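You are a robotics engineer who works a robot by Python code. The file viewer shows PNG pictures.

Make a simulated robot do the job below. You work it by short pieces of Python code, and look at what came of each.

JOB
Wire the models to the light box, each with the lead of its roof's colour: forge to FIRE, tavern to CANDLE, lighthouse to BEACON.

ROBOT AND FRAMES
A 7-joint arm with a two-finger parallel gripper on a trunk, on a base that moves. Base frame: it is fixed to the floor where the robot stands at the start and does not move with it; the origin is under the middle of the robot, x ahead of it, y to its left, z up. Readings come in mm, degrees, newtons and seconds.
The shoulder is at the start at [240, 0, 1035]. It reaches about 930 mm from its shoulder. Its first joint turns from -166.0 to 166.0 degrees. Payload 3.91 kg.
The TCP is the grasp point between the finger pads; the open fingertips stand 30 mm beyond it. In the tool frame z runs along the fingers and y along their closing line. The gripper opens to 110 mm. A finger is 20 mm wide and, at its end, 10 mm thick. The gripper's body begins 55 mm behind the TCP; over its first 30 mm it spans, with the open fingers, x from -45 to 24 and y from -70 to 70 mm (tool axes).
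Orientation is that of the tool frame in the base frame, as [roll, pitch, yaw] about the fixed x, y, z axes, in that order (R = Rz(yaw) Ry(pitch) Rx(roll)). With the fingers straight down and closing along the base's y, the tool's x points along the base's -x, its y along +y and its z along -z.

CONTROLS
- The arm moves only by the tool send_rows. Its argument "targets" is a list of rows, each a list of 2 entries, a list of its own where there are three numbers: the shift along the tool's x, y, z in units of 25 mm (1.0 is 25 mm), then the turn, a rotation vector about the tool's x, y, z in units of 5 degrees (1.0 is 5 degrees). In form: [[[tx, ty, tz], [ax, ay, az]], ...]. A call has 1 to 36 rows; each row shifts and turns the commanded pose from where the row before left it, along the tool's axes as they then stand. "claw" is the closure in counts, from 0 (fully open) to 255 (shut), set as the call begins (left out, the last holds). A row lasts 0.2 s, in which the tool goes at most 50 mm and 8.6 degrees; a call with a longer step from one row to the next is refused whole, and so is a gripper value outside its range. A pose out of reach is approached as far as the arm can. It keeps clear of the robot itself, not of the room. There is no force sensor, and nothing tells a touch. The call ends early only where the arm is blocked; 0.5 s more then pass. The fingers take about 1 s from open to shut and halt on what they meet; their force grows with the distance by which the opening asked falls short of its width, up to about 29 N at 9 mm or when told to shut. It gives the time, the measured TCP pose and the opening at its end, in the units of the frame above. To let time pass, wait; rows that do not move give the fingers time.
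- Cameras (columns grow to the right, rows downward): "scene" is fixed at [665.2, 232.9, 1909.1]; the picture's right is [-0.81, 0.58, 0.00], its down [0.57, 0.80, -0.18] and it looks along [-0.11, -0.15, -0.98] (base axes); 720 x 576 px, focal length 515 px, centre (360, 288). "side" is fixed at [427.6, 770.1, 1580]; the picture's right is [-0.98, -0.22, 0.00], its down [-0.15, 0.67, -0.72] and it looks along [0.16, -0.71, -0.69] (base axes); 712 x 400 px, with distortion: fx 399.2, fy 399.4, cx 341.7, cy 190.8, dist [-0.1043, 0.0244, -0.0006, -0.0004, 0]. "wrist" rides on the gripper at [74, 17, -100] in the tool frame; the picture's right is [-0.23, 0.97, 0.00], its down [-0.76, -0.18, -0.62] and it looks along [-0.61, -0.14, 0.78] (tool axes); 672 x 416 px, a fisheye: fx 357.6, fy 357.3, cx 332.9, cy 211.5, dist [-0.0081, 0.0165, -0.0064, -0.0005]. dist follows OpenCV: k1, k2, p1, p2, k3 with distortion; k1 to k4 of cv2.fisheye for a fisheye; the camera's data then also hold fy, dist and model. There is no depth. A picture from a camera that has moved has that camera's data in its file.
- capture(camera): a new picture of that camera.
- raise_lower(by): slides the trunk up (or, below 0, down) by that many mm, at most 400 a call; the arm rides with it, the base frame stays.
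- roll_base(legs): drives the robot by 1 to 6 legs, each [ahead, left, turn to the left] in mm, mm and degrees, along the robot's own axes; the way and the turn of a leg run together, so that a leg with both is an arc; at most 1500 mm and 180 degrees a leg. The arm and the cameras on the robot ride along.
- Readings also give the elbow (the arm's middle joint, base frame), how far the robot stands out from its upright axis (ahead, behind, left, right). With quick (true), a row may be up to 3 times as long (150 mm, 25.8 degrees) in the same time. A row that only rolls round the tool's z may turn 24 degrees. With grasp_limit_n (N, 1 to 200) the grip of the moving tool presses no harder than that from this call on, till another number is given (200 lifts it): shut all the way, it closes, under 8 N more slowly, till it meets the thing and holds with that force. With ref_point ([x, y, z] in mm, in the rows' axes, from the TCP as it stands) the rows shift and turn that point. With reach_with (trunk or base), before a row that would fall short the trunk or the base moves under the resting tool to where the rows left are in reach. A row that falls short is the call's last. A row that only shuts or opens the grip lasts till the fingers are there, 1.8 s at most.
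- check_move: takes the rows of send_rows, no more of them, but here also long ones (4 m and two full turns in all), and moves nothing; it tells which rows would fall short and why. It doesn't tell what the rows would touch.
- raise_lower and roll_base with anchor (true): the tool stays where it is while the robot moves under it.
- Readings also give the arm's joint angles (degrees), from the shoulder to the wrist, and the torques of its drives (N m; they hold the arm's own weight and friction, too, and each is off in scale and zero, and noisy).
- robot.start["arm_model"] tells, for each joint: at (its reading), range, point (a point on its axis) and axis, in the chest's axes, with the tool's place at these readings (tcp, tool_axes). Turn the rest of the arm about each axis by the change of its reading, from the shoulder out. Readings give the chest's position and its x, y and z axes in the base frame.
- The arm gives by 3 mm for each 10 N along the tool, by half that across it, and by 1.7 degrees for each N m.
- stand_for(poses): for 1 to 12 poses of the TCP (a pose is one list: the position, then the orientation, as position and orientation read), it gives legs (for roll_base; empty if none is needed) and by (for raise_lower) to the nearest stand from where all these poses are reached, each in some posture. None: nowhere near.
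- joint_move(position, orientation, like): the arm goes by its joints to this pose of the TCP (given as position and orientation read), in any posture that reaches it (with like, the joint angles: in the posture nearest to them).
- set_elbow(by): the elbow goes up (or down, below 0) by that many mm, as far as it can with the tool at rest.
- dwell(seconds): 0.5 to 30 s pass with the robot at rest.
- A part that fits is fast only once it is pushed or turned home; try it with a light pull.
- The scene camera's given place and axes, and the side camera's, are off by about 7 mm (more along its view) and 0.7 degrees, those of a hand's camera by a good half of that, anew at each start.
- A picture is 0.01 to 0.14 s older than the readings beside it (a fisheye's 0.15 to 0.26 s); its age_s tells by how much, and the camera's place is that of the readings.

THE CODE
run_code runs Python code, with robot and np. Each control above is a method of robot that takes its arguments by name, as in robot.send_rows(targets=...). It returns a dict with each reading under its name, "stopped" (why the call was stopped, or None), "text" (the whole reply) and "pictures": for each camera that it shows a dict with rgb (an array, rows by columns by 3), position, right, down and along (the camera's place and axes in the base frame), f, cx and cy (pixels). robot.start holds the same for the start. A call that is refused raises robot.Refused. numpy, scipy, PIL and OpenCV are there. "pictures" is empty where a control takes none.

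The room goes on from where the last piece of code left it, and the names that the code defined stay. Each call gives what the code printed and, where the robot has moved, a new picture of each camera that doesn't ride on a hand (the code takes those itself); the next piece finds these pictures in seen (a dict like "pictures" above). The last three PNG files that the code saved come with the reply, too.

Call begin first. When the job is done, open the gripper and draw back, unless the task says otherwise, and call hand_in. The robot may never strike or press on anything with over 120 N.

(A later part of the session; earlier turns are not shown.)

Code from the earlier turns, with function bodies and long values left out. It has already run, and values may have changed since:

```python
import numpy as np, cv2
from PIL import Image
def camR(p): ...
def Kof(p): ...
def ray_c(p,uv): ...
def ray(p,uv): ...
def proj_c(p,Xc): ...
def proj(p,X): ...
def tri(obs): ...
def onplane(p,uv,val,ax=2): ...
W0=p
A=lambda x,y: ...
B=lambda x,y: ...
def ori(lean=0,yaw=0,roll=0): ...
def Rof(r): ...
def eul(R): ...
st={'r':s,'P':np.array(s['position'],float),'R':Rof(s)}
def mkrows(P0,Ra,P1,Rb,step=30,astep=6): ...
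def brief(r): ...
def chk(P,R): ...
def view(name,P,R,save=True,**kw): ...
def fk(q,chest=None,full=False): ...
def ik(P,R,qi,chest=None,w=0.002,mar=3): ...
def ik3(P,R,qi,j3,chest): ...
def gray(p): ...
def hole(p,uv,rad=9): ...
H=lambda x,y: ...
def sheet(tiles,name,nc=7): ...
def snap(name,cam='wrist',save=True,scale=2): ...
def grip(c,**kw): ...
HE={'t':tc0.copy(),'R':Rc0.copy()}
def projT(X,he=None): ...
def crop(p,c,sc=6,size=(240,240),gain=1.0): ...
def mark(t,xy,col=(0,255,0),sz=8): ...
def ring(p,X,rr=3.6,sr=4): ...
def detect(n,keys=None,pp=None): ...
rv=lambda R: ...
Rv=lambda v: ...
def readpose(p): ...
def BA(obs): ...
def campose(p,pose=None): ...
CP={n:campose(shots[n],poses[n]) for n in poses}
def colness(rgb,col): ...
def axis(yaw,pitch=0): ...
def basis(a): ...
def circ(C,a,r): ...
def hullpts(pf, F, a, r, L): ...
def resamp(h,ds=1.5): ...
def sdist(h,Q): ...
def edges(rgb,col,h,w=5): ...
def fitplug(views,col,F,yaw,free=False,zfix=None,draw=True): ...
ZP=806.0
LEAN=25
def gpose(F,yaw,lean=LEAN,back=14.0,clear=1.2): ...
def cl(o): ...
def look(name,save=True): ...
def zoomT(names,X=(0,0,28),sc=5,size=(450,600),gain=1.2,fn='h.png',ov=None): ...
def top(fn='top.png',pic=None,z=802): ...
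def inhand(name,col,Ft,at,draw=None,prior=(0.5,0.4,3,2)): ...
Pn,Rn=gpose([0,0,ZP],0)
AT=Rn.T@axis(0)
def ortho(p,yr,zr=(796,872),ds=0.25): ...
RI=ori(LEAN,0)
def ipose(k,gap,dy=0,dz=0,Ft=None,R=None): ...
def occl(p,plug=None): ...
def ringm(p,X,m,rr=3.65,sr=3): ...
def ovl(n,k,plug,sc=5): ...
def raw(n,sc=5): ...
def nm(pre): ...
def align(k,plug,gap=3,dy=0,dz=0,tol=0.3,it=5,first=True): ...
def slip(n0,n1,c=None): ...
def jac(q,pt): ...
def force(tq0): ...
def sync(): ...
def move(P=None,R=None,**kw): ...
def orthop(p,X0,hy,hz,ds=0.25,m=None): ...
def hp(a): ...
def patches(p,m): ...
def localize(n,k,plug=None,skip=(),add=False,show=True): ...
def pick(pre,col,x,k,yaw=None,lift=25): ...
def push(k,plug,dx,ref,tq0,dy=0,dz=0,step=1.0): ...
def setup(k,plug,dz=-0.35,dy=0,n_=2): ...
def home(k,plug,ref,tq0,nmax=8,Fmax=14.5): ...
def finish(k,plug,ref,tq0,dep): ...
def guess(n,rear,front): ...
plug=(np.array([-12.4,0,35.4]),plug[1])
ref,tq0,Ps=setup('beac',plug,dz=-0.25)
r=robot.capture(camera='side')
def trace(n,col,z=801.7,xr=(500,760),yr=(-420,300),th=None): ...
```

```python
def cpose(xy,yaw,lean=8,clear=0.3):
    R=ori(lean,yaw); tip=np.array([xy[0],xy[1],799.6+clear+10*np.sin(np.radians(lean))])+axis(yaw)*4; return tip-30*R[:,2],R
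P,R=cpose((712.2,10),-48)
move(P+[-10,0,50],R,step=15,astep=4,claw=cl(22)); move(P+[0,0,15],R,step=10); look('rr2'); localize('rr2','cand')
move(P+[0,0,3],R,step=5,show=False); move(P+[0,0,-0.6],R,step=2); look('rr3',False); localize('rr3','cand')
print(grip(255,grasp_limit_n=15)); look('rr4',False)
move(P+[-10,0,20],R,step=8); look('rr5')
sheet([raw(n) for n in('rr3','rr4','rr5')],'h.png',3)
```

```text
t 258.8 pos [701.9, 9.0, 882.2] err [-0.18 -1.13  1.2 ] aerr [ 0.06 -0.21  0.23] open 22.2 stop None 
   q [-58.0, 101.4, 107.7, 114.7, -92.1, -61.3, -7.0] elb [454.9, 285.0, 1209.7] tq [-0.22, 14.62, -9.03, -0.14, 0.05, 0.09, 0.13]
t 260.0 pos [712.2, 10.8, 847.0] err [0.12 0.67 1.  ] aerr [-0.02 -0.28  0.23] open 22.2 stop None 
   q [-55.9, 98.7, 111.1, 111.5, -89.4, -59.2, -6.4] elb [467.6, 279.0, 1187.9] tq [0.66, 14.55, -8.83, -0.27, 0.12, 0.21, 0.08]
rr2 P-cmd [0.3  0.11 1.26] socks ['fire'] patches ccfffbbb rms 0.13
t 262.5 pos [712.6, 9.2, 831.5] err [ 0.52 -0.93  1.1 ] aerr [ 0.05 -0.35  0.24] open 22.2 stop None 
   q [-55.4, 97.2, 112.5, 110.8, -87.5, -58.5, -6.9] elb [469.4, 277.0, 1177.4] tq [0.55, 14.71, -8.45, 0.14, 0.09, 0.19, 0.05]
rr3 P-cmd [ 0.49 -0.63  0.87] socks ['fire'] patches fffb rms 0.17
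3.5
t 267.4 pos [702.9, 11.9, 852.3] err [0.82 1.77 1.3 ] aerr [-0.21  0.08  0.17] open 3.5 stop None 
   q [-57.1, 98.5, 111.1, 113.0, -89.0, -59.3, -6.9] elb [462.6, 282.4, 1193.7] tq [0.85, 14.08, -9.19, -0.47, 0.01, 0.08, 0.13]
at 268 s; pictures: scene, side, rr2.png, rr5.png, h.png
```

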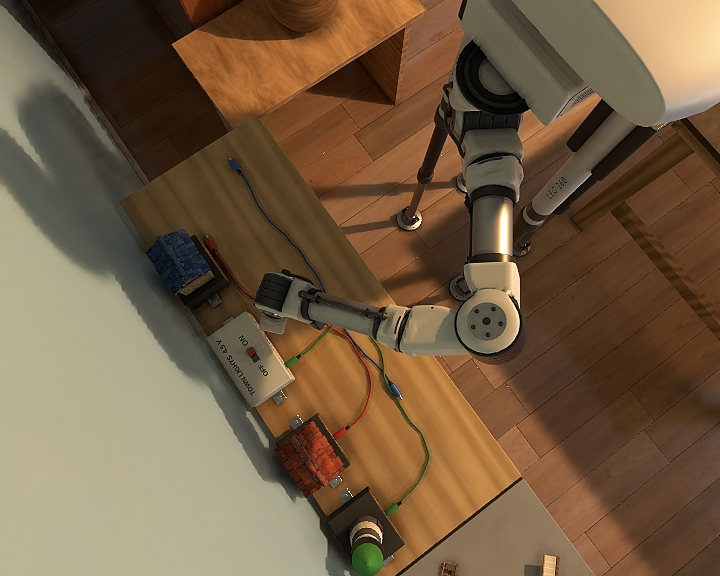

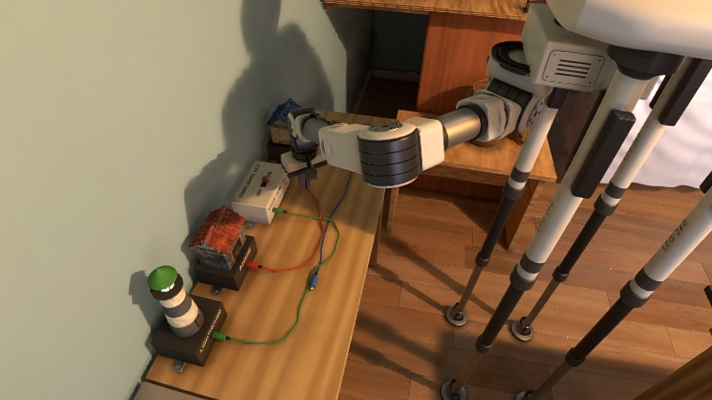

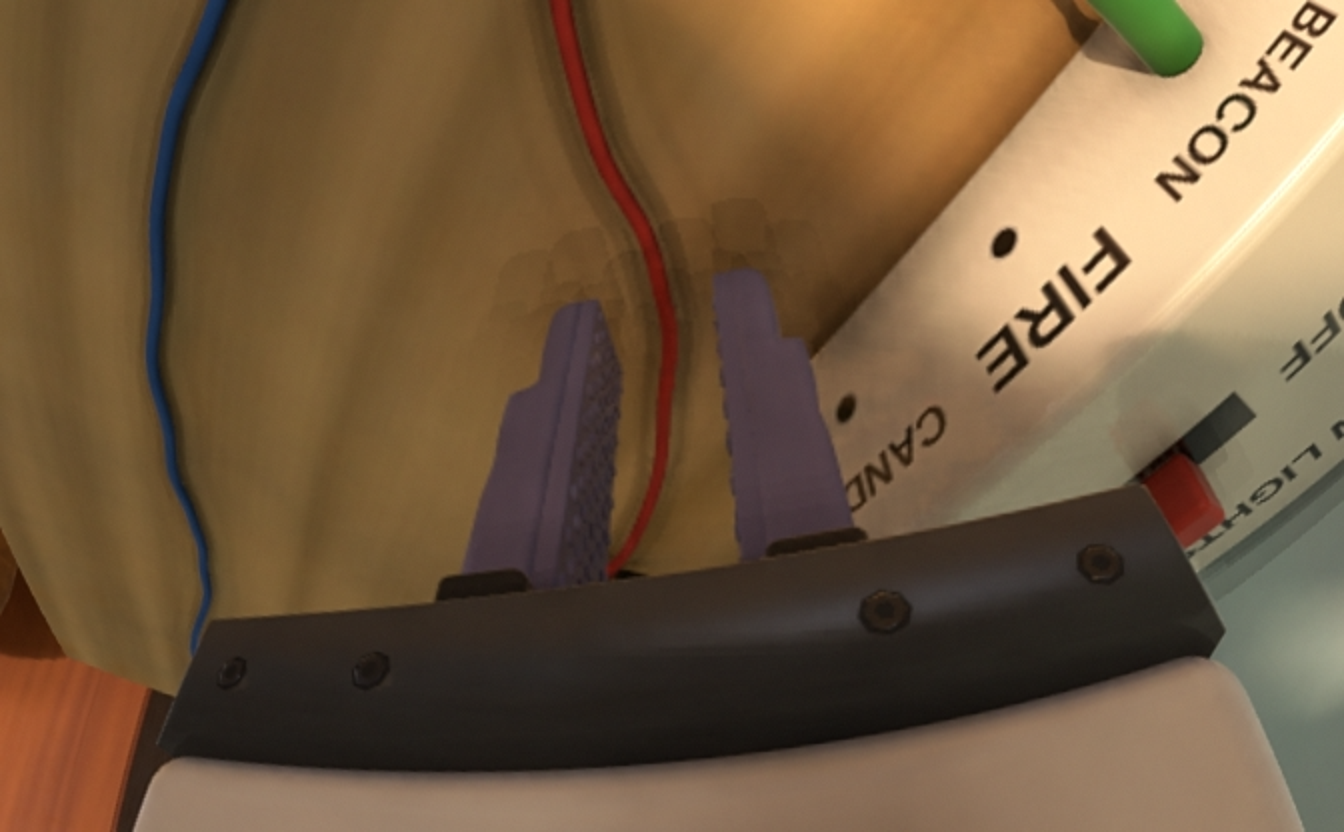

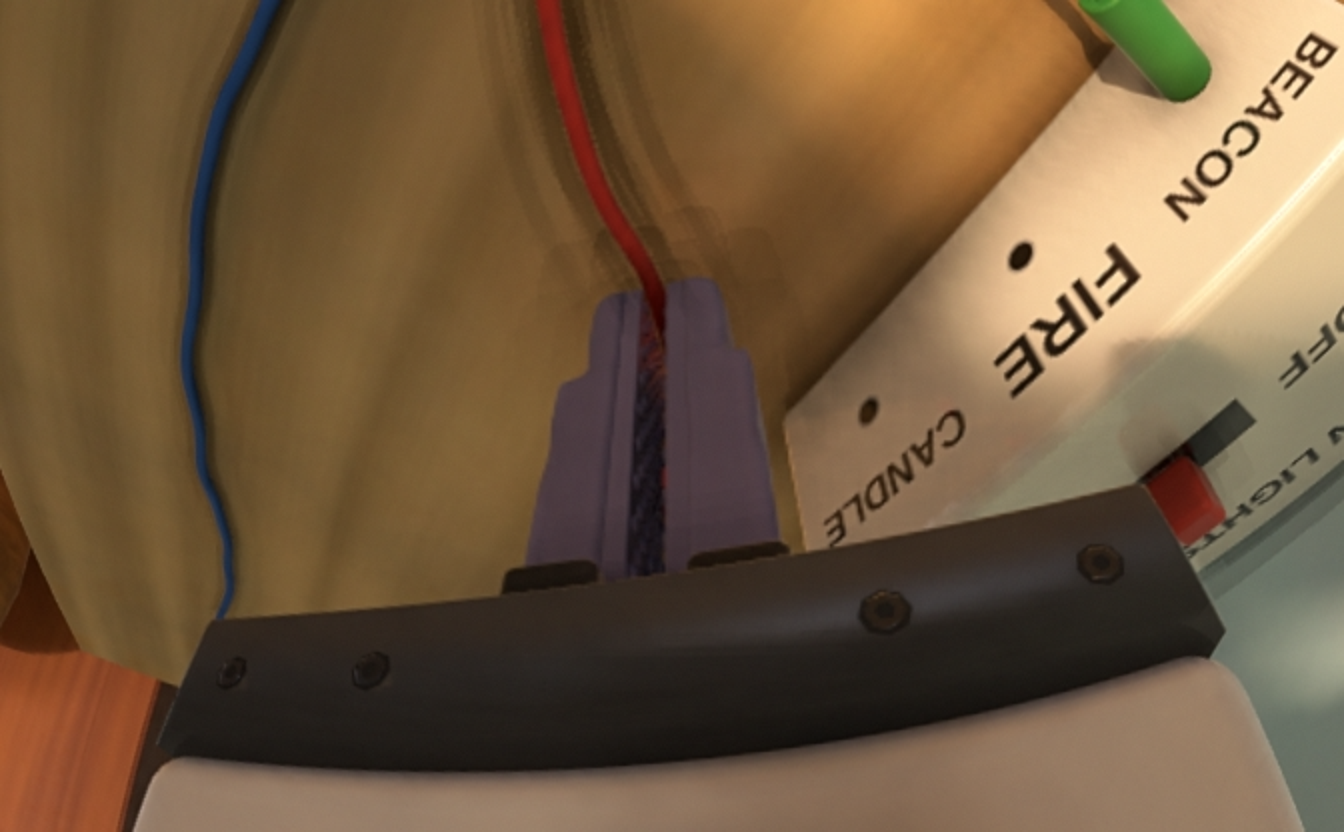

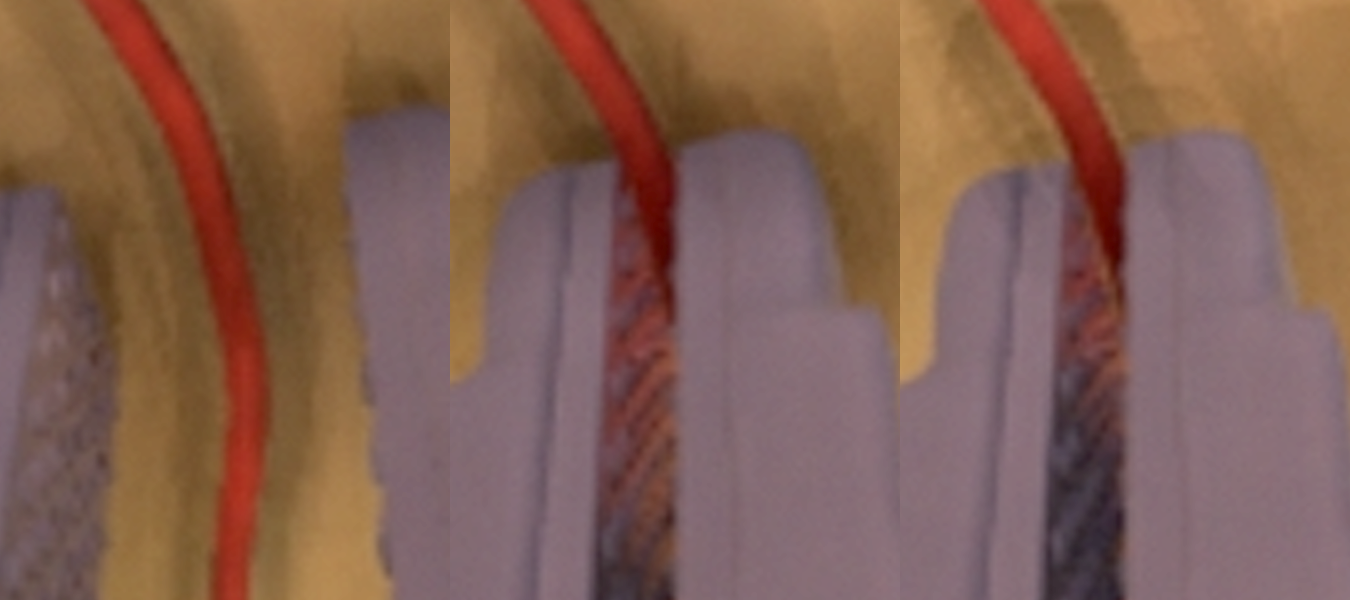

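```python
P,R=cpose((655,15),-85); move(P+[0,0,45],R,step=8,astep=3); robot.dwell(seconds=1)
r=robot.capture(camera='scene'); top(pic=r['pictures']['scene'])
```

```text
t 270.9 pos [656.4, 16.5, 877.2] err [1.42 1.33 1.2 ] aerr [ 0.07  0.3  -0.14] open 3.5 stop None 
   q [-62.4, 100.2, 108.4, 119.5, -94.8, -62.3, 31.5] elb [435.5, 301.2, 1209.1] tq [0.71, 13.99, -8.43, -0.17, -0.1, 0.01, 0.06]
at 272 s; pictures: scene, side, top.png
```

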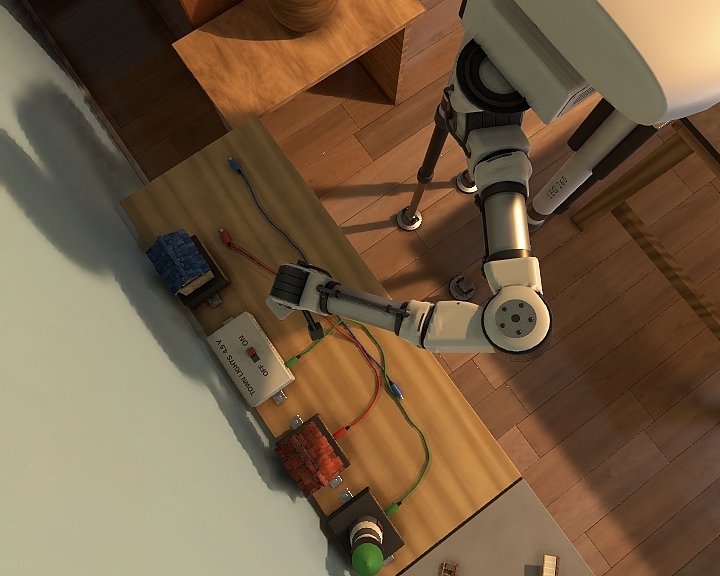

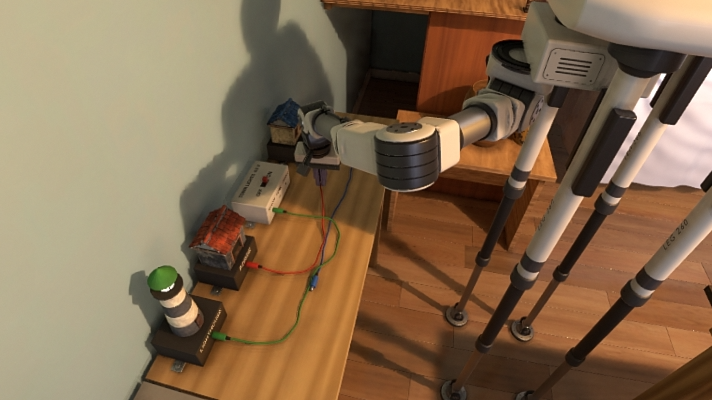

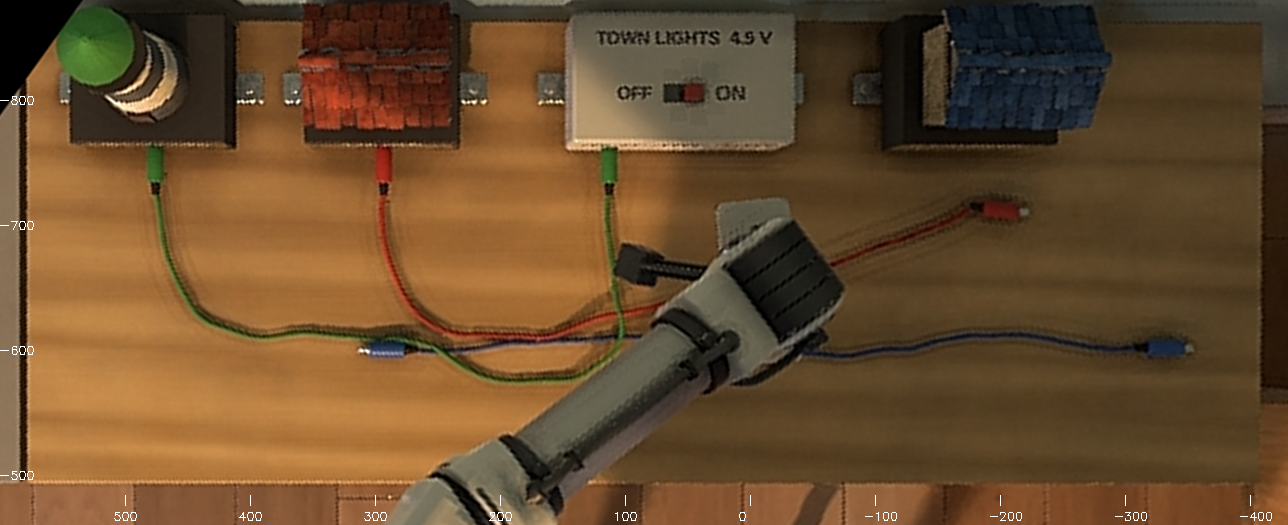

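```python
P,R=cpose((625,15),-108); move(P+[0,0,50],R,step=6,astep=3); robot.dwell(seconds=1.5)
r=robot.capture(camera='scene'); top(pic=r['pictures']['scene'])
```

```text
t 273.8 pos [625.4, 16.6, 882.0] err [0.35 1.43 1.  ] aerr [-0.16 -0.16  0.13] open 3.5 stop None 
   q [-64.9, 100.6, 107.5, 123.7, -96.1, -64.5, 53.3] elb [420.5, 303.5, 1212.5] tq [0.3, 13.37, -8.64, -0.03, -0.12, 0.02, 0.1]
at 275 s; pictures: scene, side, top.png
```

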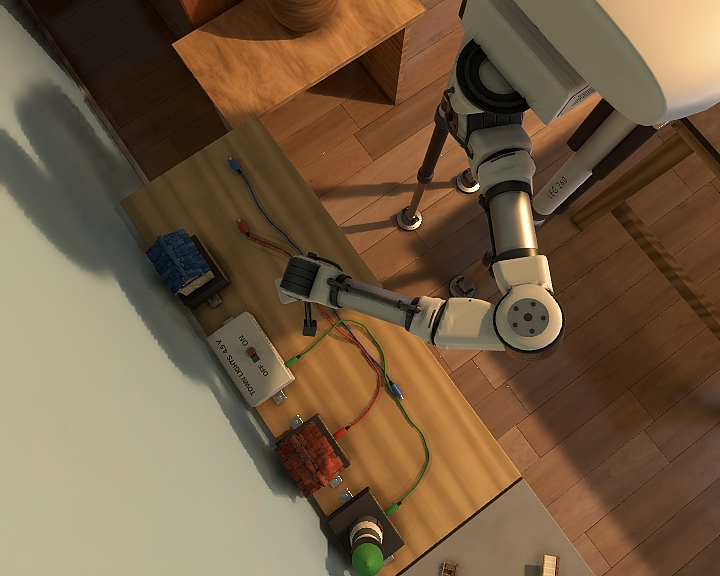

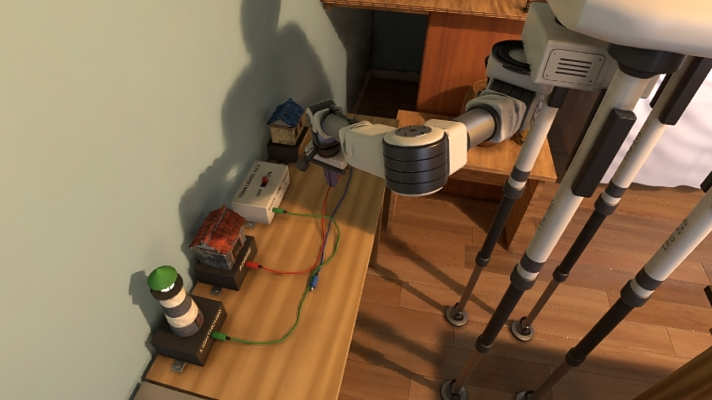

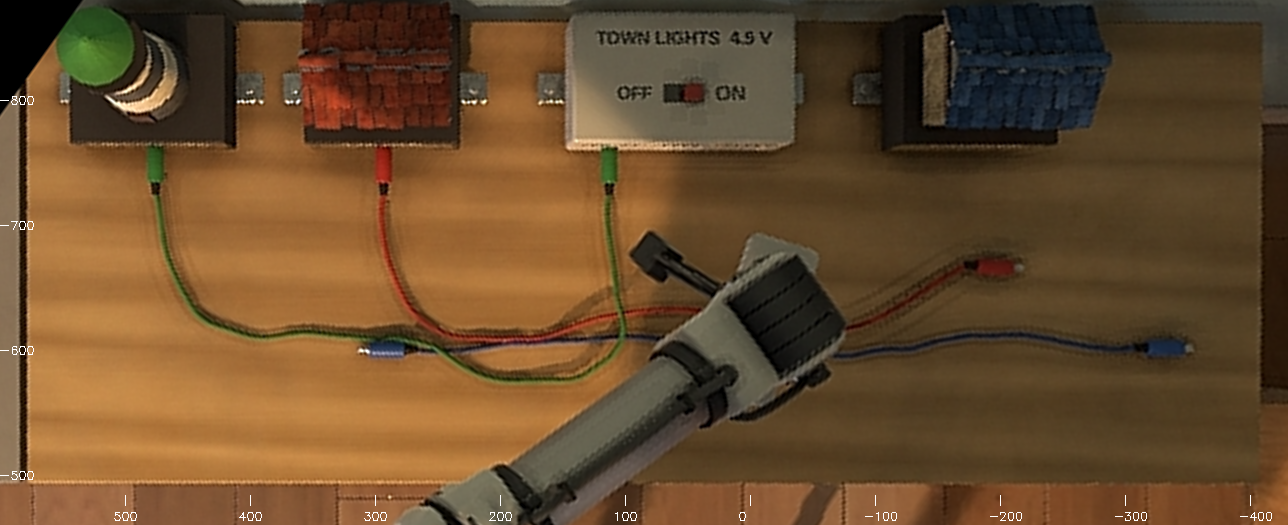

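```python
P,R=cpose((652,8),-90); move(P+[0,0,25],R,step=8,astep=4); move(P+[0,0,2],R,step=8)
print(grip(cl(20),grasp_limit_n=200)); move(P+[0,0,45],R,step=15,show=False)
move([668,-185,885],ori(LEAN,-90),step=25,astep=5,claw=cl(34)); look('rr6'); localize('rr6','tav')
r=robot.capture(camera='scene'); top(pic=r['pictures']['scene'])
```

```text
t 276.7 pos [654.7, 8.0, 856.2] err [ 2.7  -0.18  0.2 ] aerr [-0.2   0.2  -0.23] open 3.5 stop None 
   q [-60.9, 98.6, 110.3, 118.9, -93.1, -61.4, 35.5] elb [443.1, 295.0, 1194.8] tq [0.37, 13.33, -8.2, 0.3, 0.04, 0.22, 0.07]
t 277.7 pos [652.6, 7.5, 834.5] err [ 0.6  -0.68  1.5 ] aerr [-0.2   0.1  -0.21] open 3.5 stop None 
   q [-60.3, 96.5, 112.5, 118.0, -90.4, -60.3, 35.2] elb [446.7, 296.4, 1185.0] tq [0.99, 13.27, -8.07, 0.16, 0.07, 0.2, 0.04]
19.6
t 282.5 pos [668.4, -186.0, 888.0] err [ 0.4 -1.   3. ] aerr [ 0.3   0.18 -0.18] open 34.6 stop None 
   q [-43.6, 88.5, 103.5, 114.3, -92.5, -55.3, 22.4] elb [525.3, 222.4, 1150.3] tq [0.34, 13.87, -9.17, 1.24, 0.0, 0.55, 0.11]
rr6 P-cmd [0.3  0.11 1.73] socks ['tav'] patches tt rms 0.20
at 283 s; pictures: scene, side, rr6.png, top.png
```

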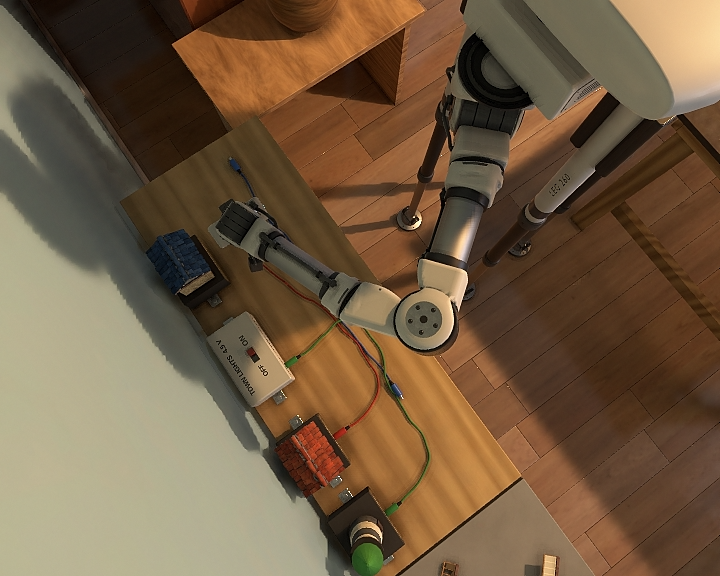

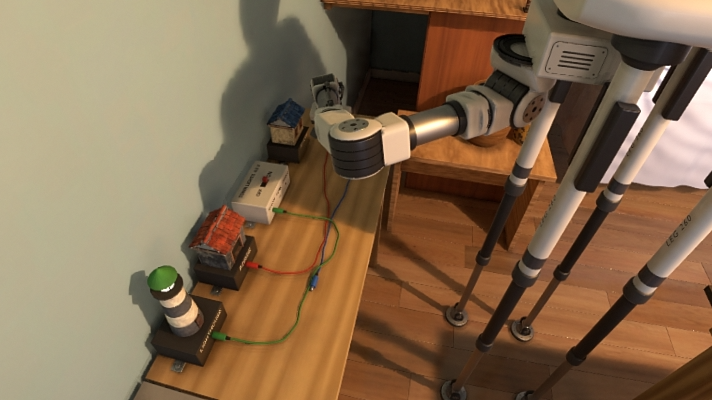

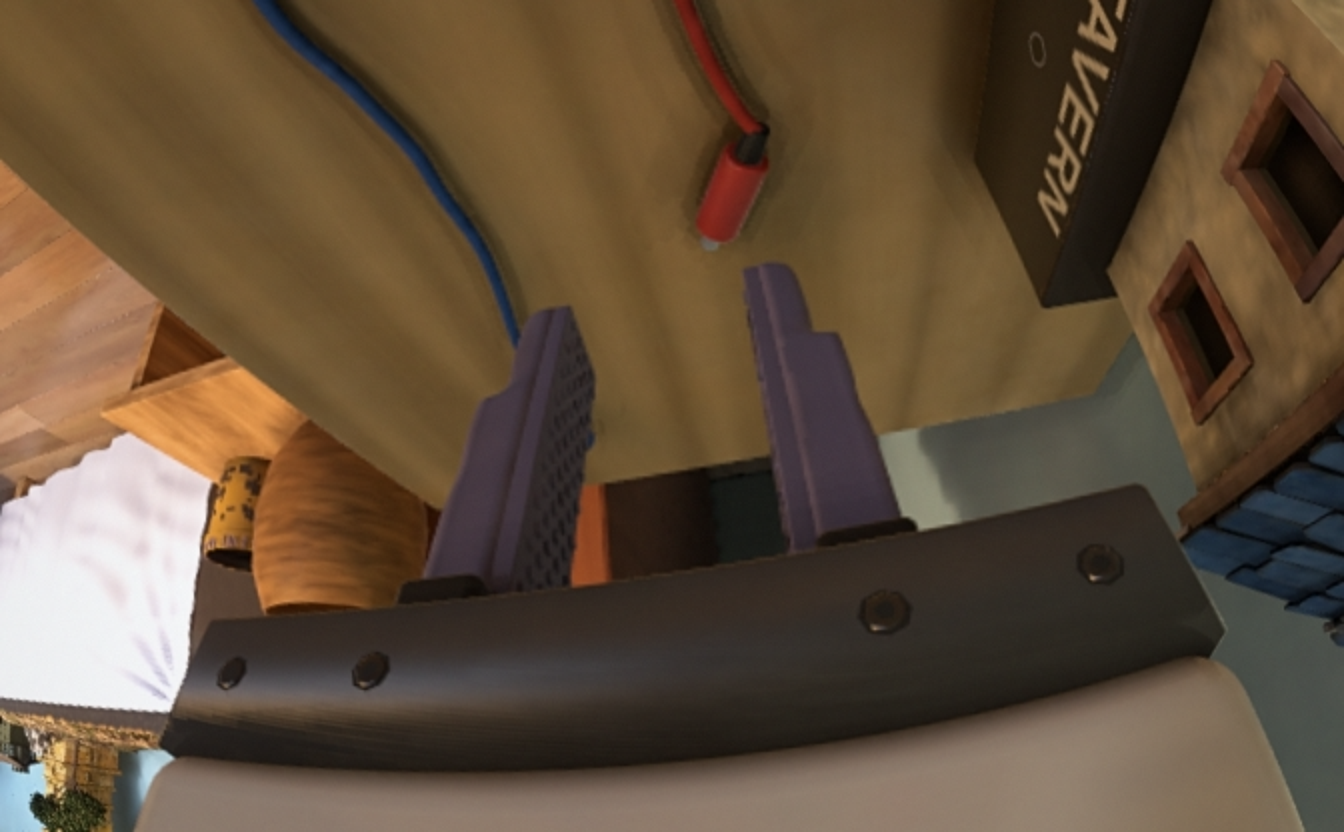

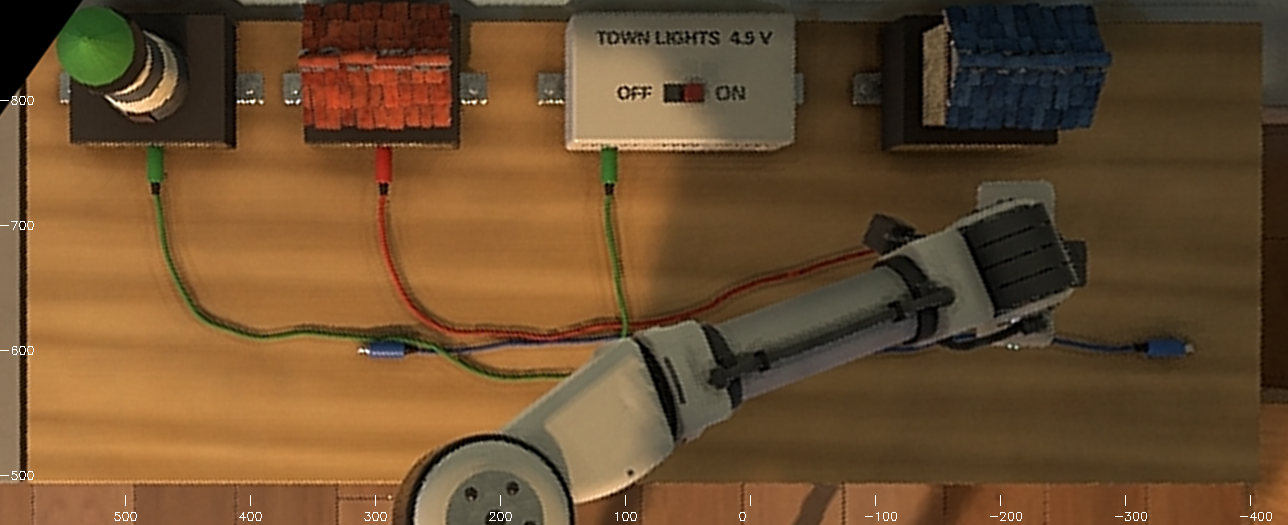

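```python
F,yw=guess('rr6',(748,158),(712,236)); print(F,yw)
x,t=fitplug([CP['rr6']],'red',F,yw,zfix=ZP); sheet(t,'h2.png',1); print('centre',x[:3]-axis(x[3])*14)
for xy in [(1143,485),(212,620),(1225,630),(160,743)]:
    d=HE['R']@ray_c(W0,H(*xy)); print(xy,[(HE['t']+d*(z-HE['t'][2])/d[2]) for z in(-55,-62)],HE['t']+d*(24-HE['t'][0])/d[0])
print(tri([(CP['t1'],H(575,556)),(CP['b1'],H(88,712)),(CP['rr6'],H(1180,540))]))
```

```text
[ 681.12 -229.99  806.  ] -117.03862070144214
red F [ 681.24 -229.01  806.  ] yaw,pitch,r,L [-116.17   -0.01    6.29   27.5 ] med res 0.48
centre [ 687.41 -216.45  806.  ]
(1143, 485) [array([ 21.45,  55.72, -55.  ]), array([ 29.93,  49.81, -62.  ])] [ 24.    53.95 -57.1 ]
(212, 620) [array([ 21.95, -55.17, -55.  ]), array([ 30.36, -43.57, -62.  ])] [ 24.   -52.34 -56.71]
(1225, 630) [array([-17.73,  82.93, -55.  ]), array([ -3.06,  72.73, -62.  ])] [ 24.    53.9  -74.91]
(160, 743) [array([ -17.07, -108.95,  -55.  ]), array([ -2.51, -88.86, -62.  ])] [ 24.   -52.29 -74.74]
(array([ 770.23, -218.4 ,  922.44]), array([0.56, 1.31, 1.14]))
at 283 s; pictures: h2.png
```

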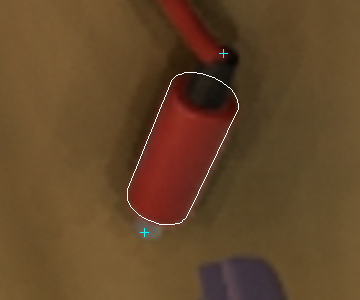

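```python
st['P']=st['P']+[0.3,0,0.8]   # measured offset of the commanded pose since the wrist flip
P,R=gpose(x[:3]-axis(x[3])*14+axis(-94)*14,-94); move(P+[0,0,22],R,step=8,astep=3); look('rr7',False); localize('rr7','tav')
x,t=fitplug([CP['rr7']],'red',x[:3],x[3],zfix=ZP); print('centre',x[:3]-axis(x[3])*14); assert x[0]-axis(x[3])[0]*14<691
plug=pick('RR','red',x,'tav',yaw=-94)
```

```text
t 284.7 pos [688.5, -203.4, 855.4] err [0.2  0.4  1.18] aerr [ 0.21  0.08 -0.14] open 34.6 stop None 
   q [-39.0, 84.4, 104.8, 106.6, -92.7, -55.4, 29.9] elb [537.6, 199.5, 1126.0] tq [0.17, 14.98, -9.31, 1.69, -0.04, 0.5, 0.04]
rr7 P-cmd [-0.04  0.41  0.75] socks [] patches  rms -1.00
red F [ 680.47 -230.71  806.  ] yaw,pitch,r,L [-115.97   -0.04    6.3    27.5 ] med res 0.4
centre [ 686.6  -218.12  806.  ]
RRa P-cmd [0.57 0.36 0.35] socks ['tav'] patches ttt rms 0.26
red F [ 681.45 -228.77  805.99] yaw,pitch,r,L [-115.65   -0.07    6.28   27.5 ] med res 0.35
F in tool [-11.39   0.26  35.07] nominal [-13.1    0.    35.03] axis [-0.91  0.    0.42]
open 11.7
t 290.9 pos [686.5, -204.3, 856.8] err [-0.98  1.17 -0.42] aerr [ 0.21  0.08 -0.14] open 11.7 stop None 
   q [-39.1, 83.9, 104.1, 107.0, -92.1, -56.2, 29.4] elb [536.9, 199.8, 1118.1] tq [0.51, 14.49, -9.7, 1.35, -0.24, 0.36, 0.13]
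slip [-0.06  0.19]
at 292 s; pictures: scene, side, h.png
```

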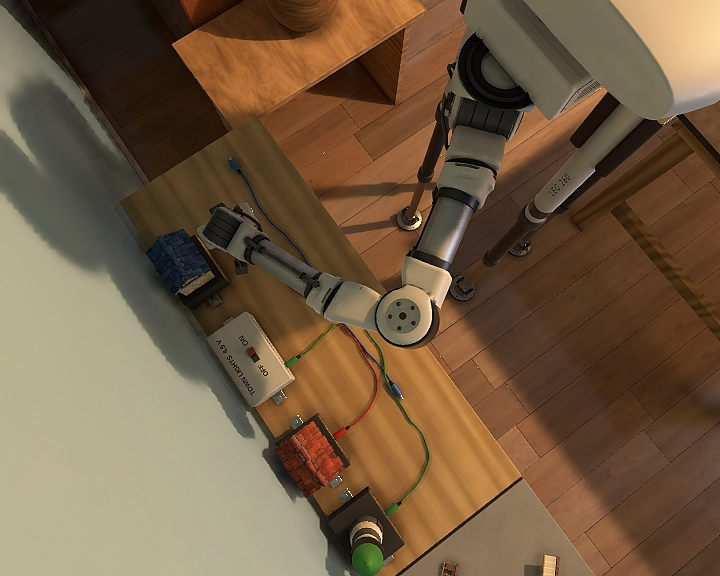

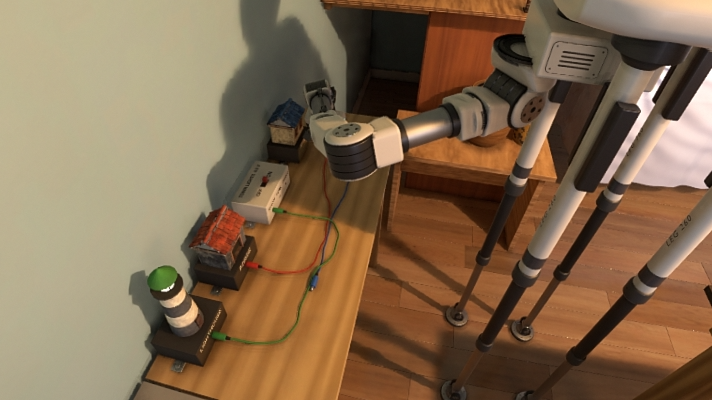

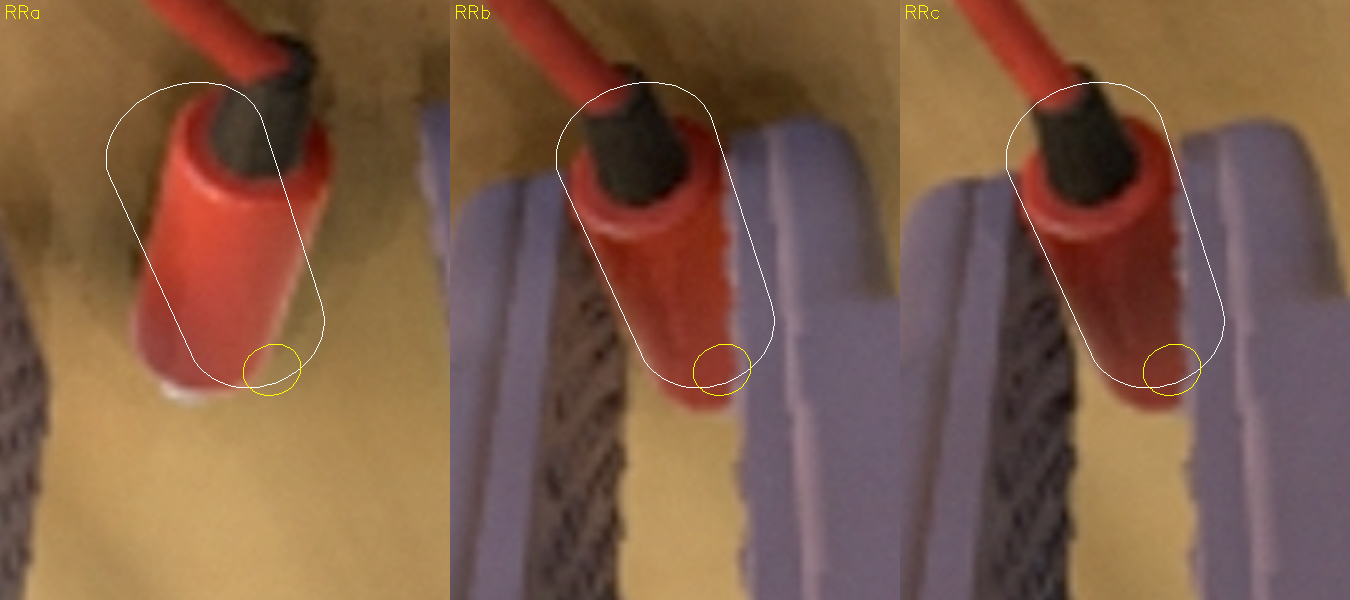

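```python
P,R=gpose([657,-228,ZP],-108); move(P+[0,0,20],R,step=8,astep=3); move(P+[0,0,1],R,step=5)
grip(cl(34)); move(P+[0,0,20],R,step=10,show=False); look('rr8'); localize('rr8','tav')
x,t=fitplug([CP['rr8']],'red',[657,-229,ZP],-112,zfix=ZP); sheet(t,'h2.png',1)
```

```text
t 292.9 pos [665.0, -202.4, 851.7] err [-0.24  0.23 -0.52] aerr [ 0.07 -0.12  0.14] open 11.7 stop None 
   q [-39.2, 82.3, 103.6, 107.0, -95.9, -60.4, 44.4] elb [538.8, 198.2, 1109.9] tq [0.11, 14.54, -9.17, 1.93, -0.16, 0.35, 0.06]
t 294.0 pos [663.8, -203.0, 834.3] err [-1.44 -0.37  1.08] aerr [ 0.07 -0.12  0.14] open 11.7 stop None 
   q [-38.8, 81.2, 105.6, 105.8, -94.6, -58.8, 45.0] elb [539.5, 193.7, 1102.6] tq [0.58, 14.62, -9.31, 1.92, -0.18, 0.39, 0.07]
rr8 P-cmd [-0.23  0.19  1.04] socks [] patches  rms -1.00
red F [ 656.88 -229.54  806.  ] yaw,pitch,r,L [-107.6    -0.07    6.29   27.5 ] med res 0.33
at 297 s; pictures: scene, side, rr8.png, h2.png
```

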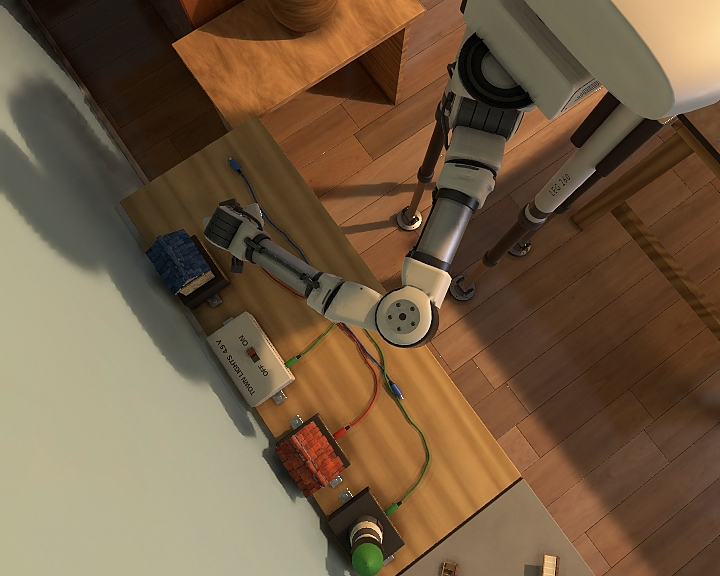

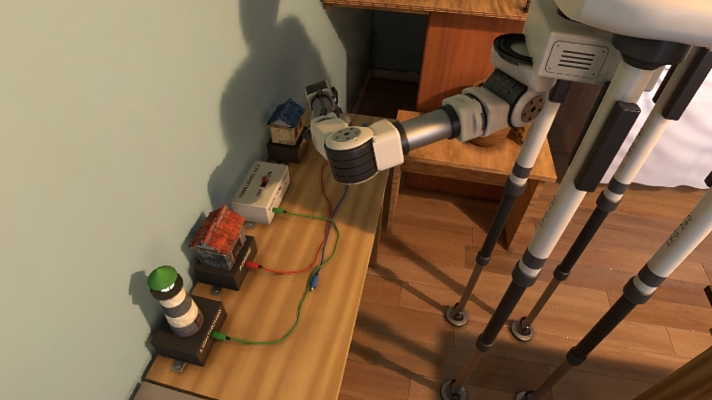

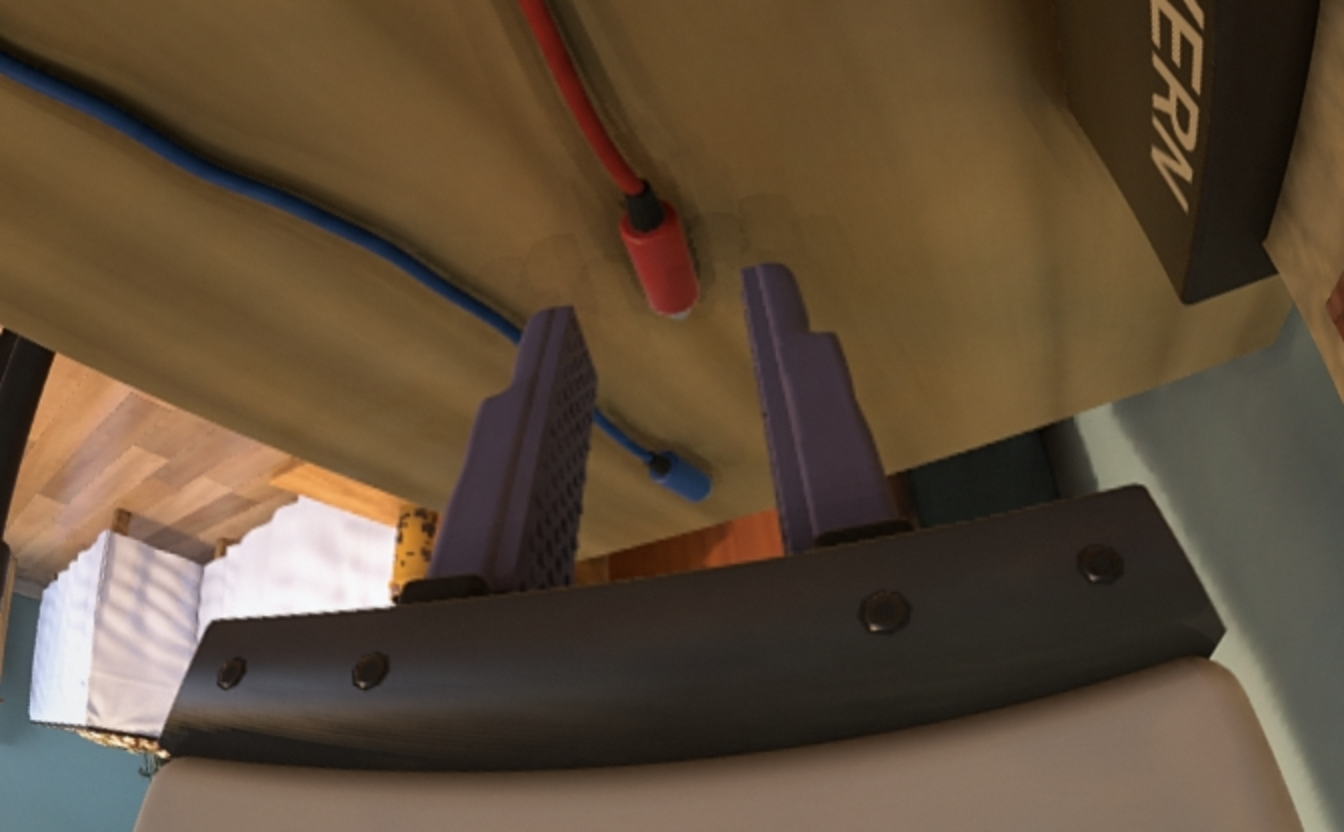

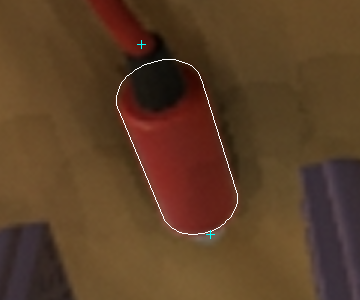

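```python
plug=pick('RS','red',x,'tav')
```

```text
RSa P-cmd [ 0.57  0.42 -0.3 ] socks [] patches t rms 0.01
red F [ 656.79 -229.82  806.  ] yaw,pitch,r,L [-107.21   -0.06    6.3    27.5 ] med res 0.48
F in tool [-13.85  -0.42  35.57] nominal [-13.1    0.    35.03] axis [-0.91  0.    0.42]
open 11.6
t 303.8 pos [664.6, -206.3, 856.2] err [-0.34 -2.19 -1.02] aerr [-0.05 -0.17  0.18] open 11.6 stop None 
   q [-39.2, 81.8, 102.9, 107.3, -95.1, -61.1, 43.1] elb [535.7, 197.6, 1109.6] tq [0.39, 14.73, -9.48, 2.02, -0.27, 0.28, 0.08]
slip [0.06 0.19]
at 304 s; pictures: scene, side, h.png
```

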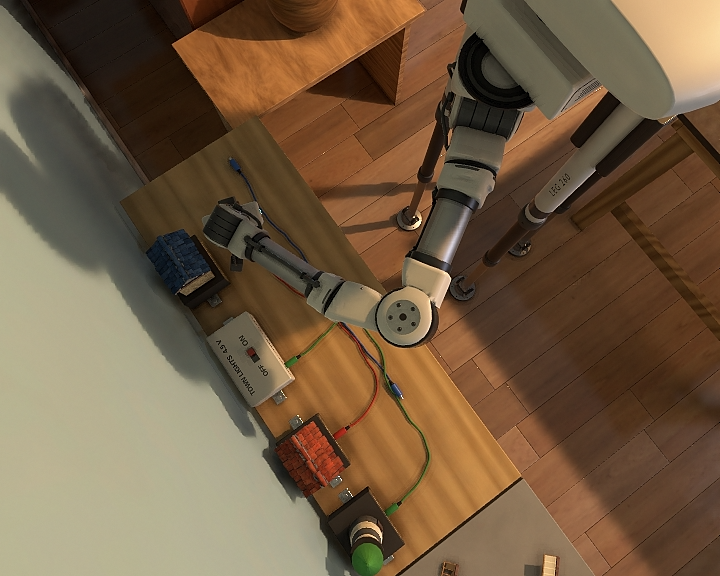

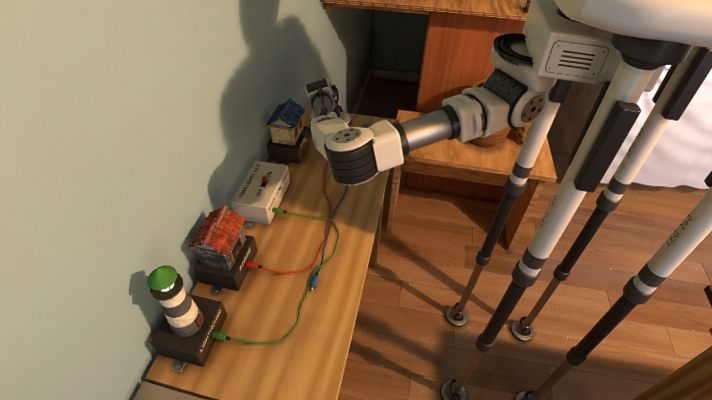

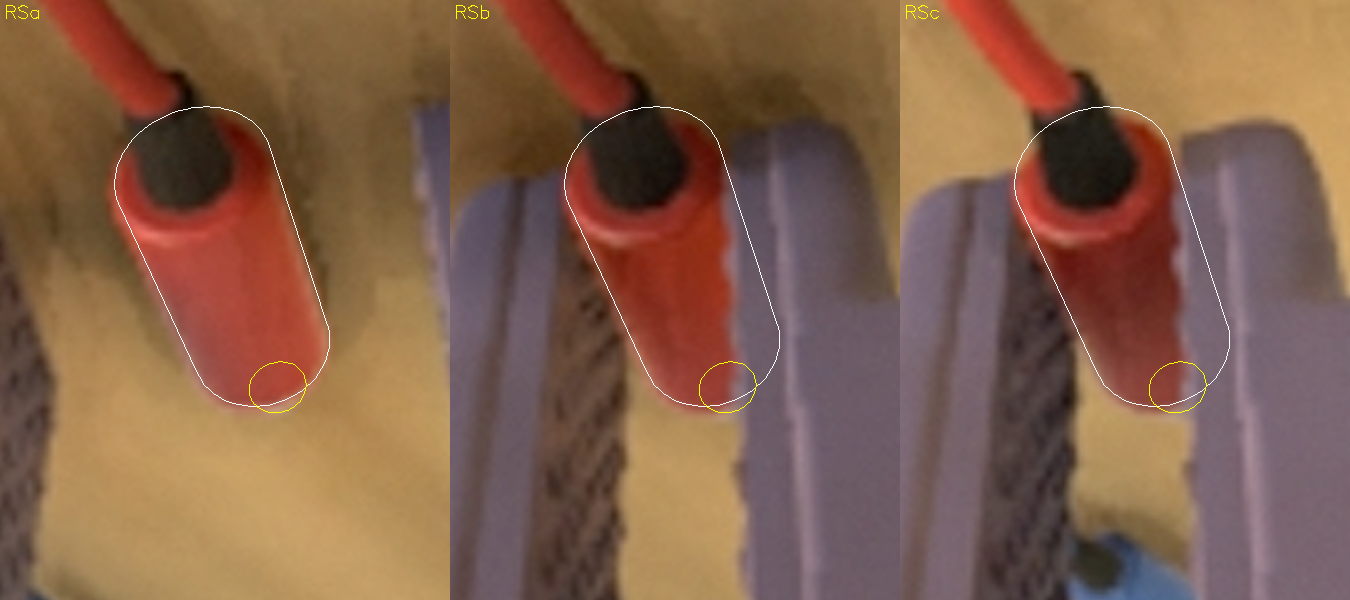

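```python
UP=Rn.T@np.array([0,0,1.]); plug=(plug[0]+0.4*AT+0.15*UP,plug[1])
move([660,-160,915],ori(LEAN,-90),step=12,astep=3)
move([675,-40,945],ori(LEAN,-45),step=12,astep=3)
move(ipose('fire',40,-5,50,plug[0]),ori(LEAN,-8),step=12,astep=3)
move(ipose('fire',18,0,3,plug[0]),RI,step=8,astep=3); look('rr9'); print(slip('RSc','rr9')); localize('rr9','fire',plug)
r=robot.capture(camera='scene'); top(pic=r['pictures']['scene'])
```

```text
t 306.2 pos [659.5, -160.6, 914.0] err [-0.5 -0.6 -1. ] aerr [-0.   0.  -0.1] open 11.6 stop None 
   q [-49.2, 86.6, 98.6, 117.9, -93.1, -60.8, 24.0] elb [502.7, 247.5, 1142.1] tq [0.93, 12.64, -9.6, 1.1, -0.2, 0.36, 0.07]
t 309.7 pos [674.0, -40.6, 946.0] err [-1.  -0.6  1. ] aerr [0.01 0.13 0.06] open 11.6 stop None 
   q [-67.3, 91.0, 97.1, 128.4, -78.7, -59.9, -18.7] elb [410.5, 321.1, 1173.8] tq [0.26, 12.14, -8.65, 0.7, 0.12, 0.51, 0.12]
t 312.9 pos [682.9, 56.8, 901.6] err [ 0.58 -1.11 -0.48] aerr [-0.18  0.02  0.12] open 11.7 stop None 
   q [-75.7, 88.1, 101.5, 129.5, -61.7, -65.9, -52.1] elb [361.5, 340.8, 1142.7] tq [0.67, 11.96, -8.27, 1.21, 0.42, 0.24, 0.07]
t 314.7 pos [705.5, 62.0, 855.7] err [ 1.18 -0.91  0.62] aerr [-0.09  0.2   0.06] open 11.7 stop None 
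   q [-72.2, 82.7, 105.7, 123.8, -53.4, -67.4, -59.7] elb [380.2, 327.3, 1102.8] tq [0.09, 11.97, -8.8, 2.29, 0.52, 0.37, 0.12]
[-0.19 -0.44]
rr9 P-cmd [ 0.64 -0.88 -0.09] socks ['tav'] patches tttttcbbb rms 0.14 TIP [-17.29  -0.89   2.84]
at 315 s; pictures: scene, side, rr9.png, top.png
```

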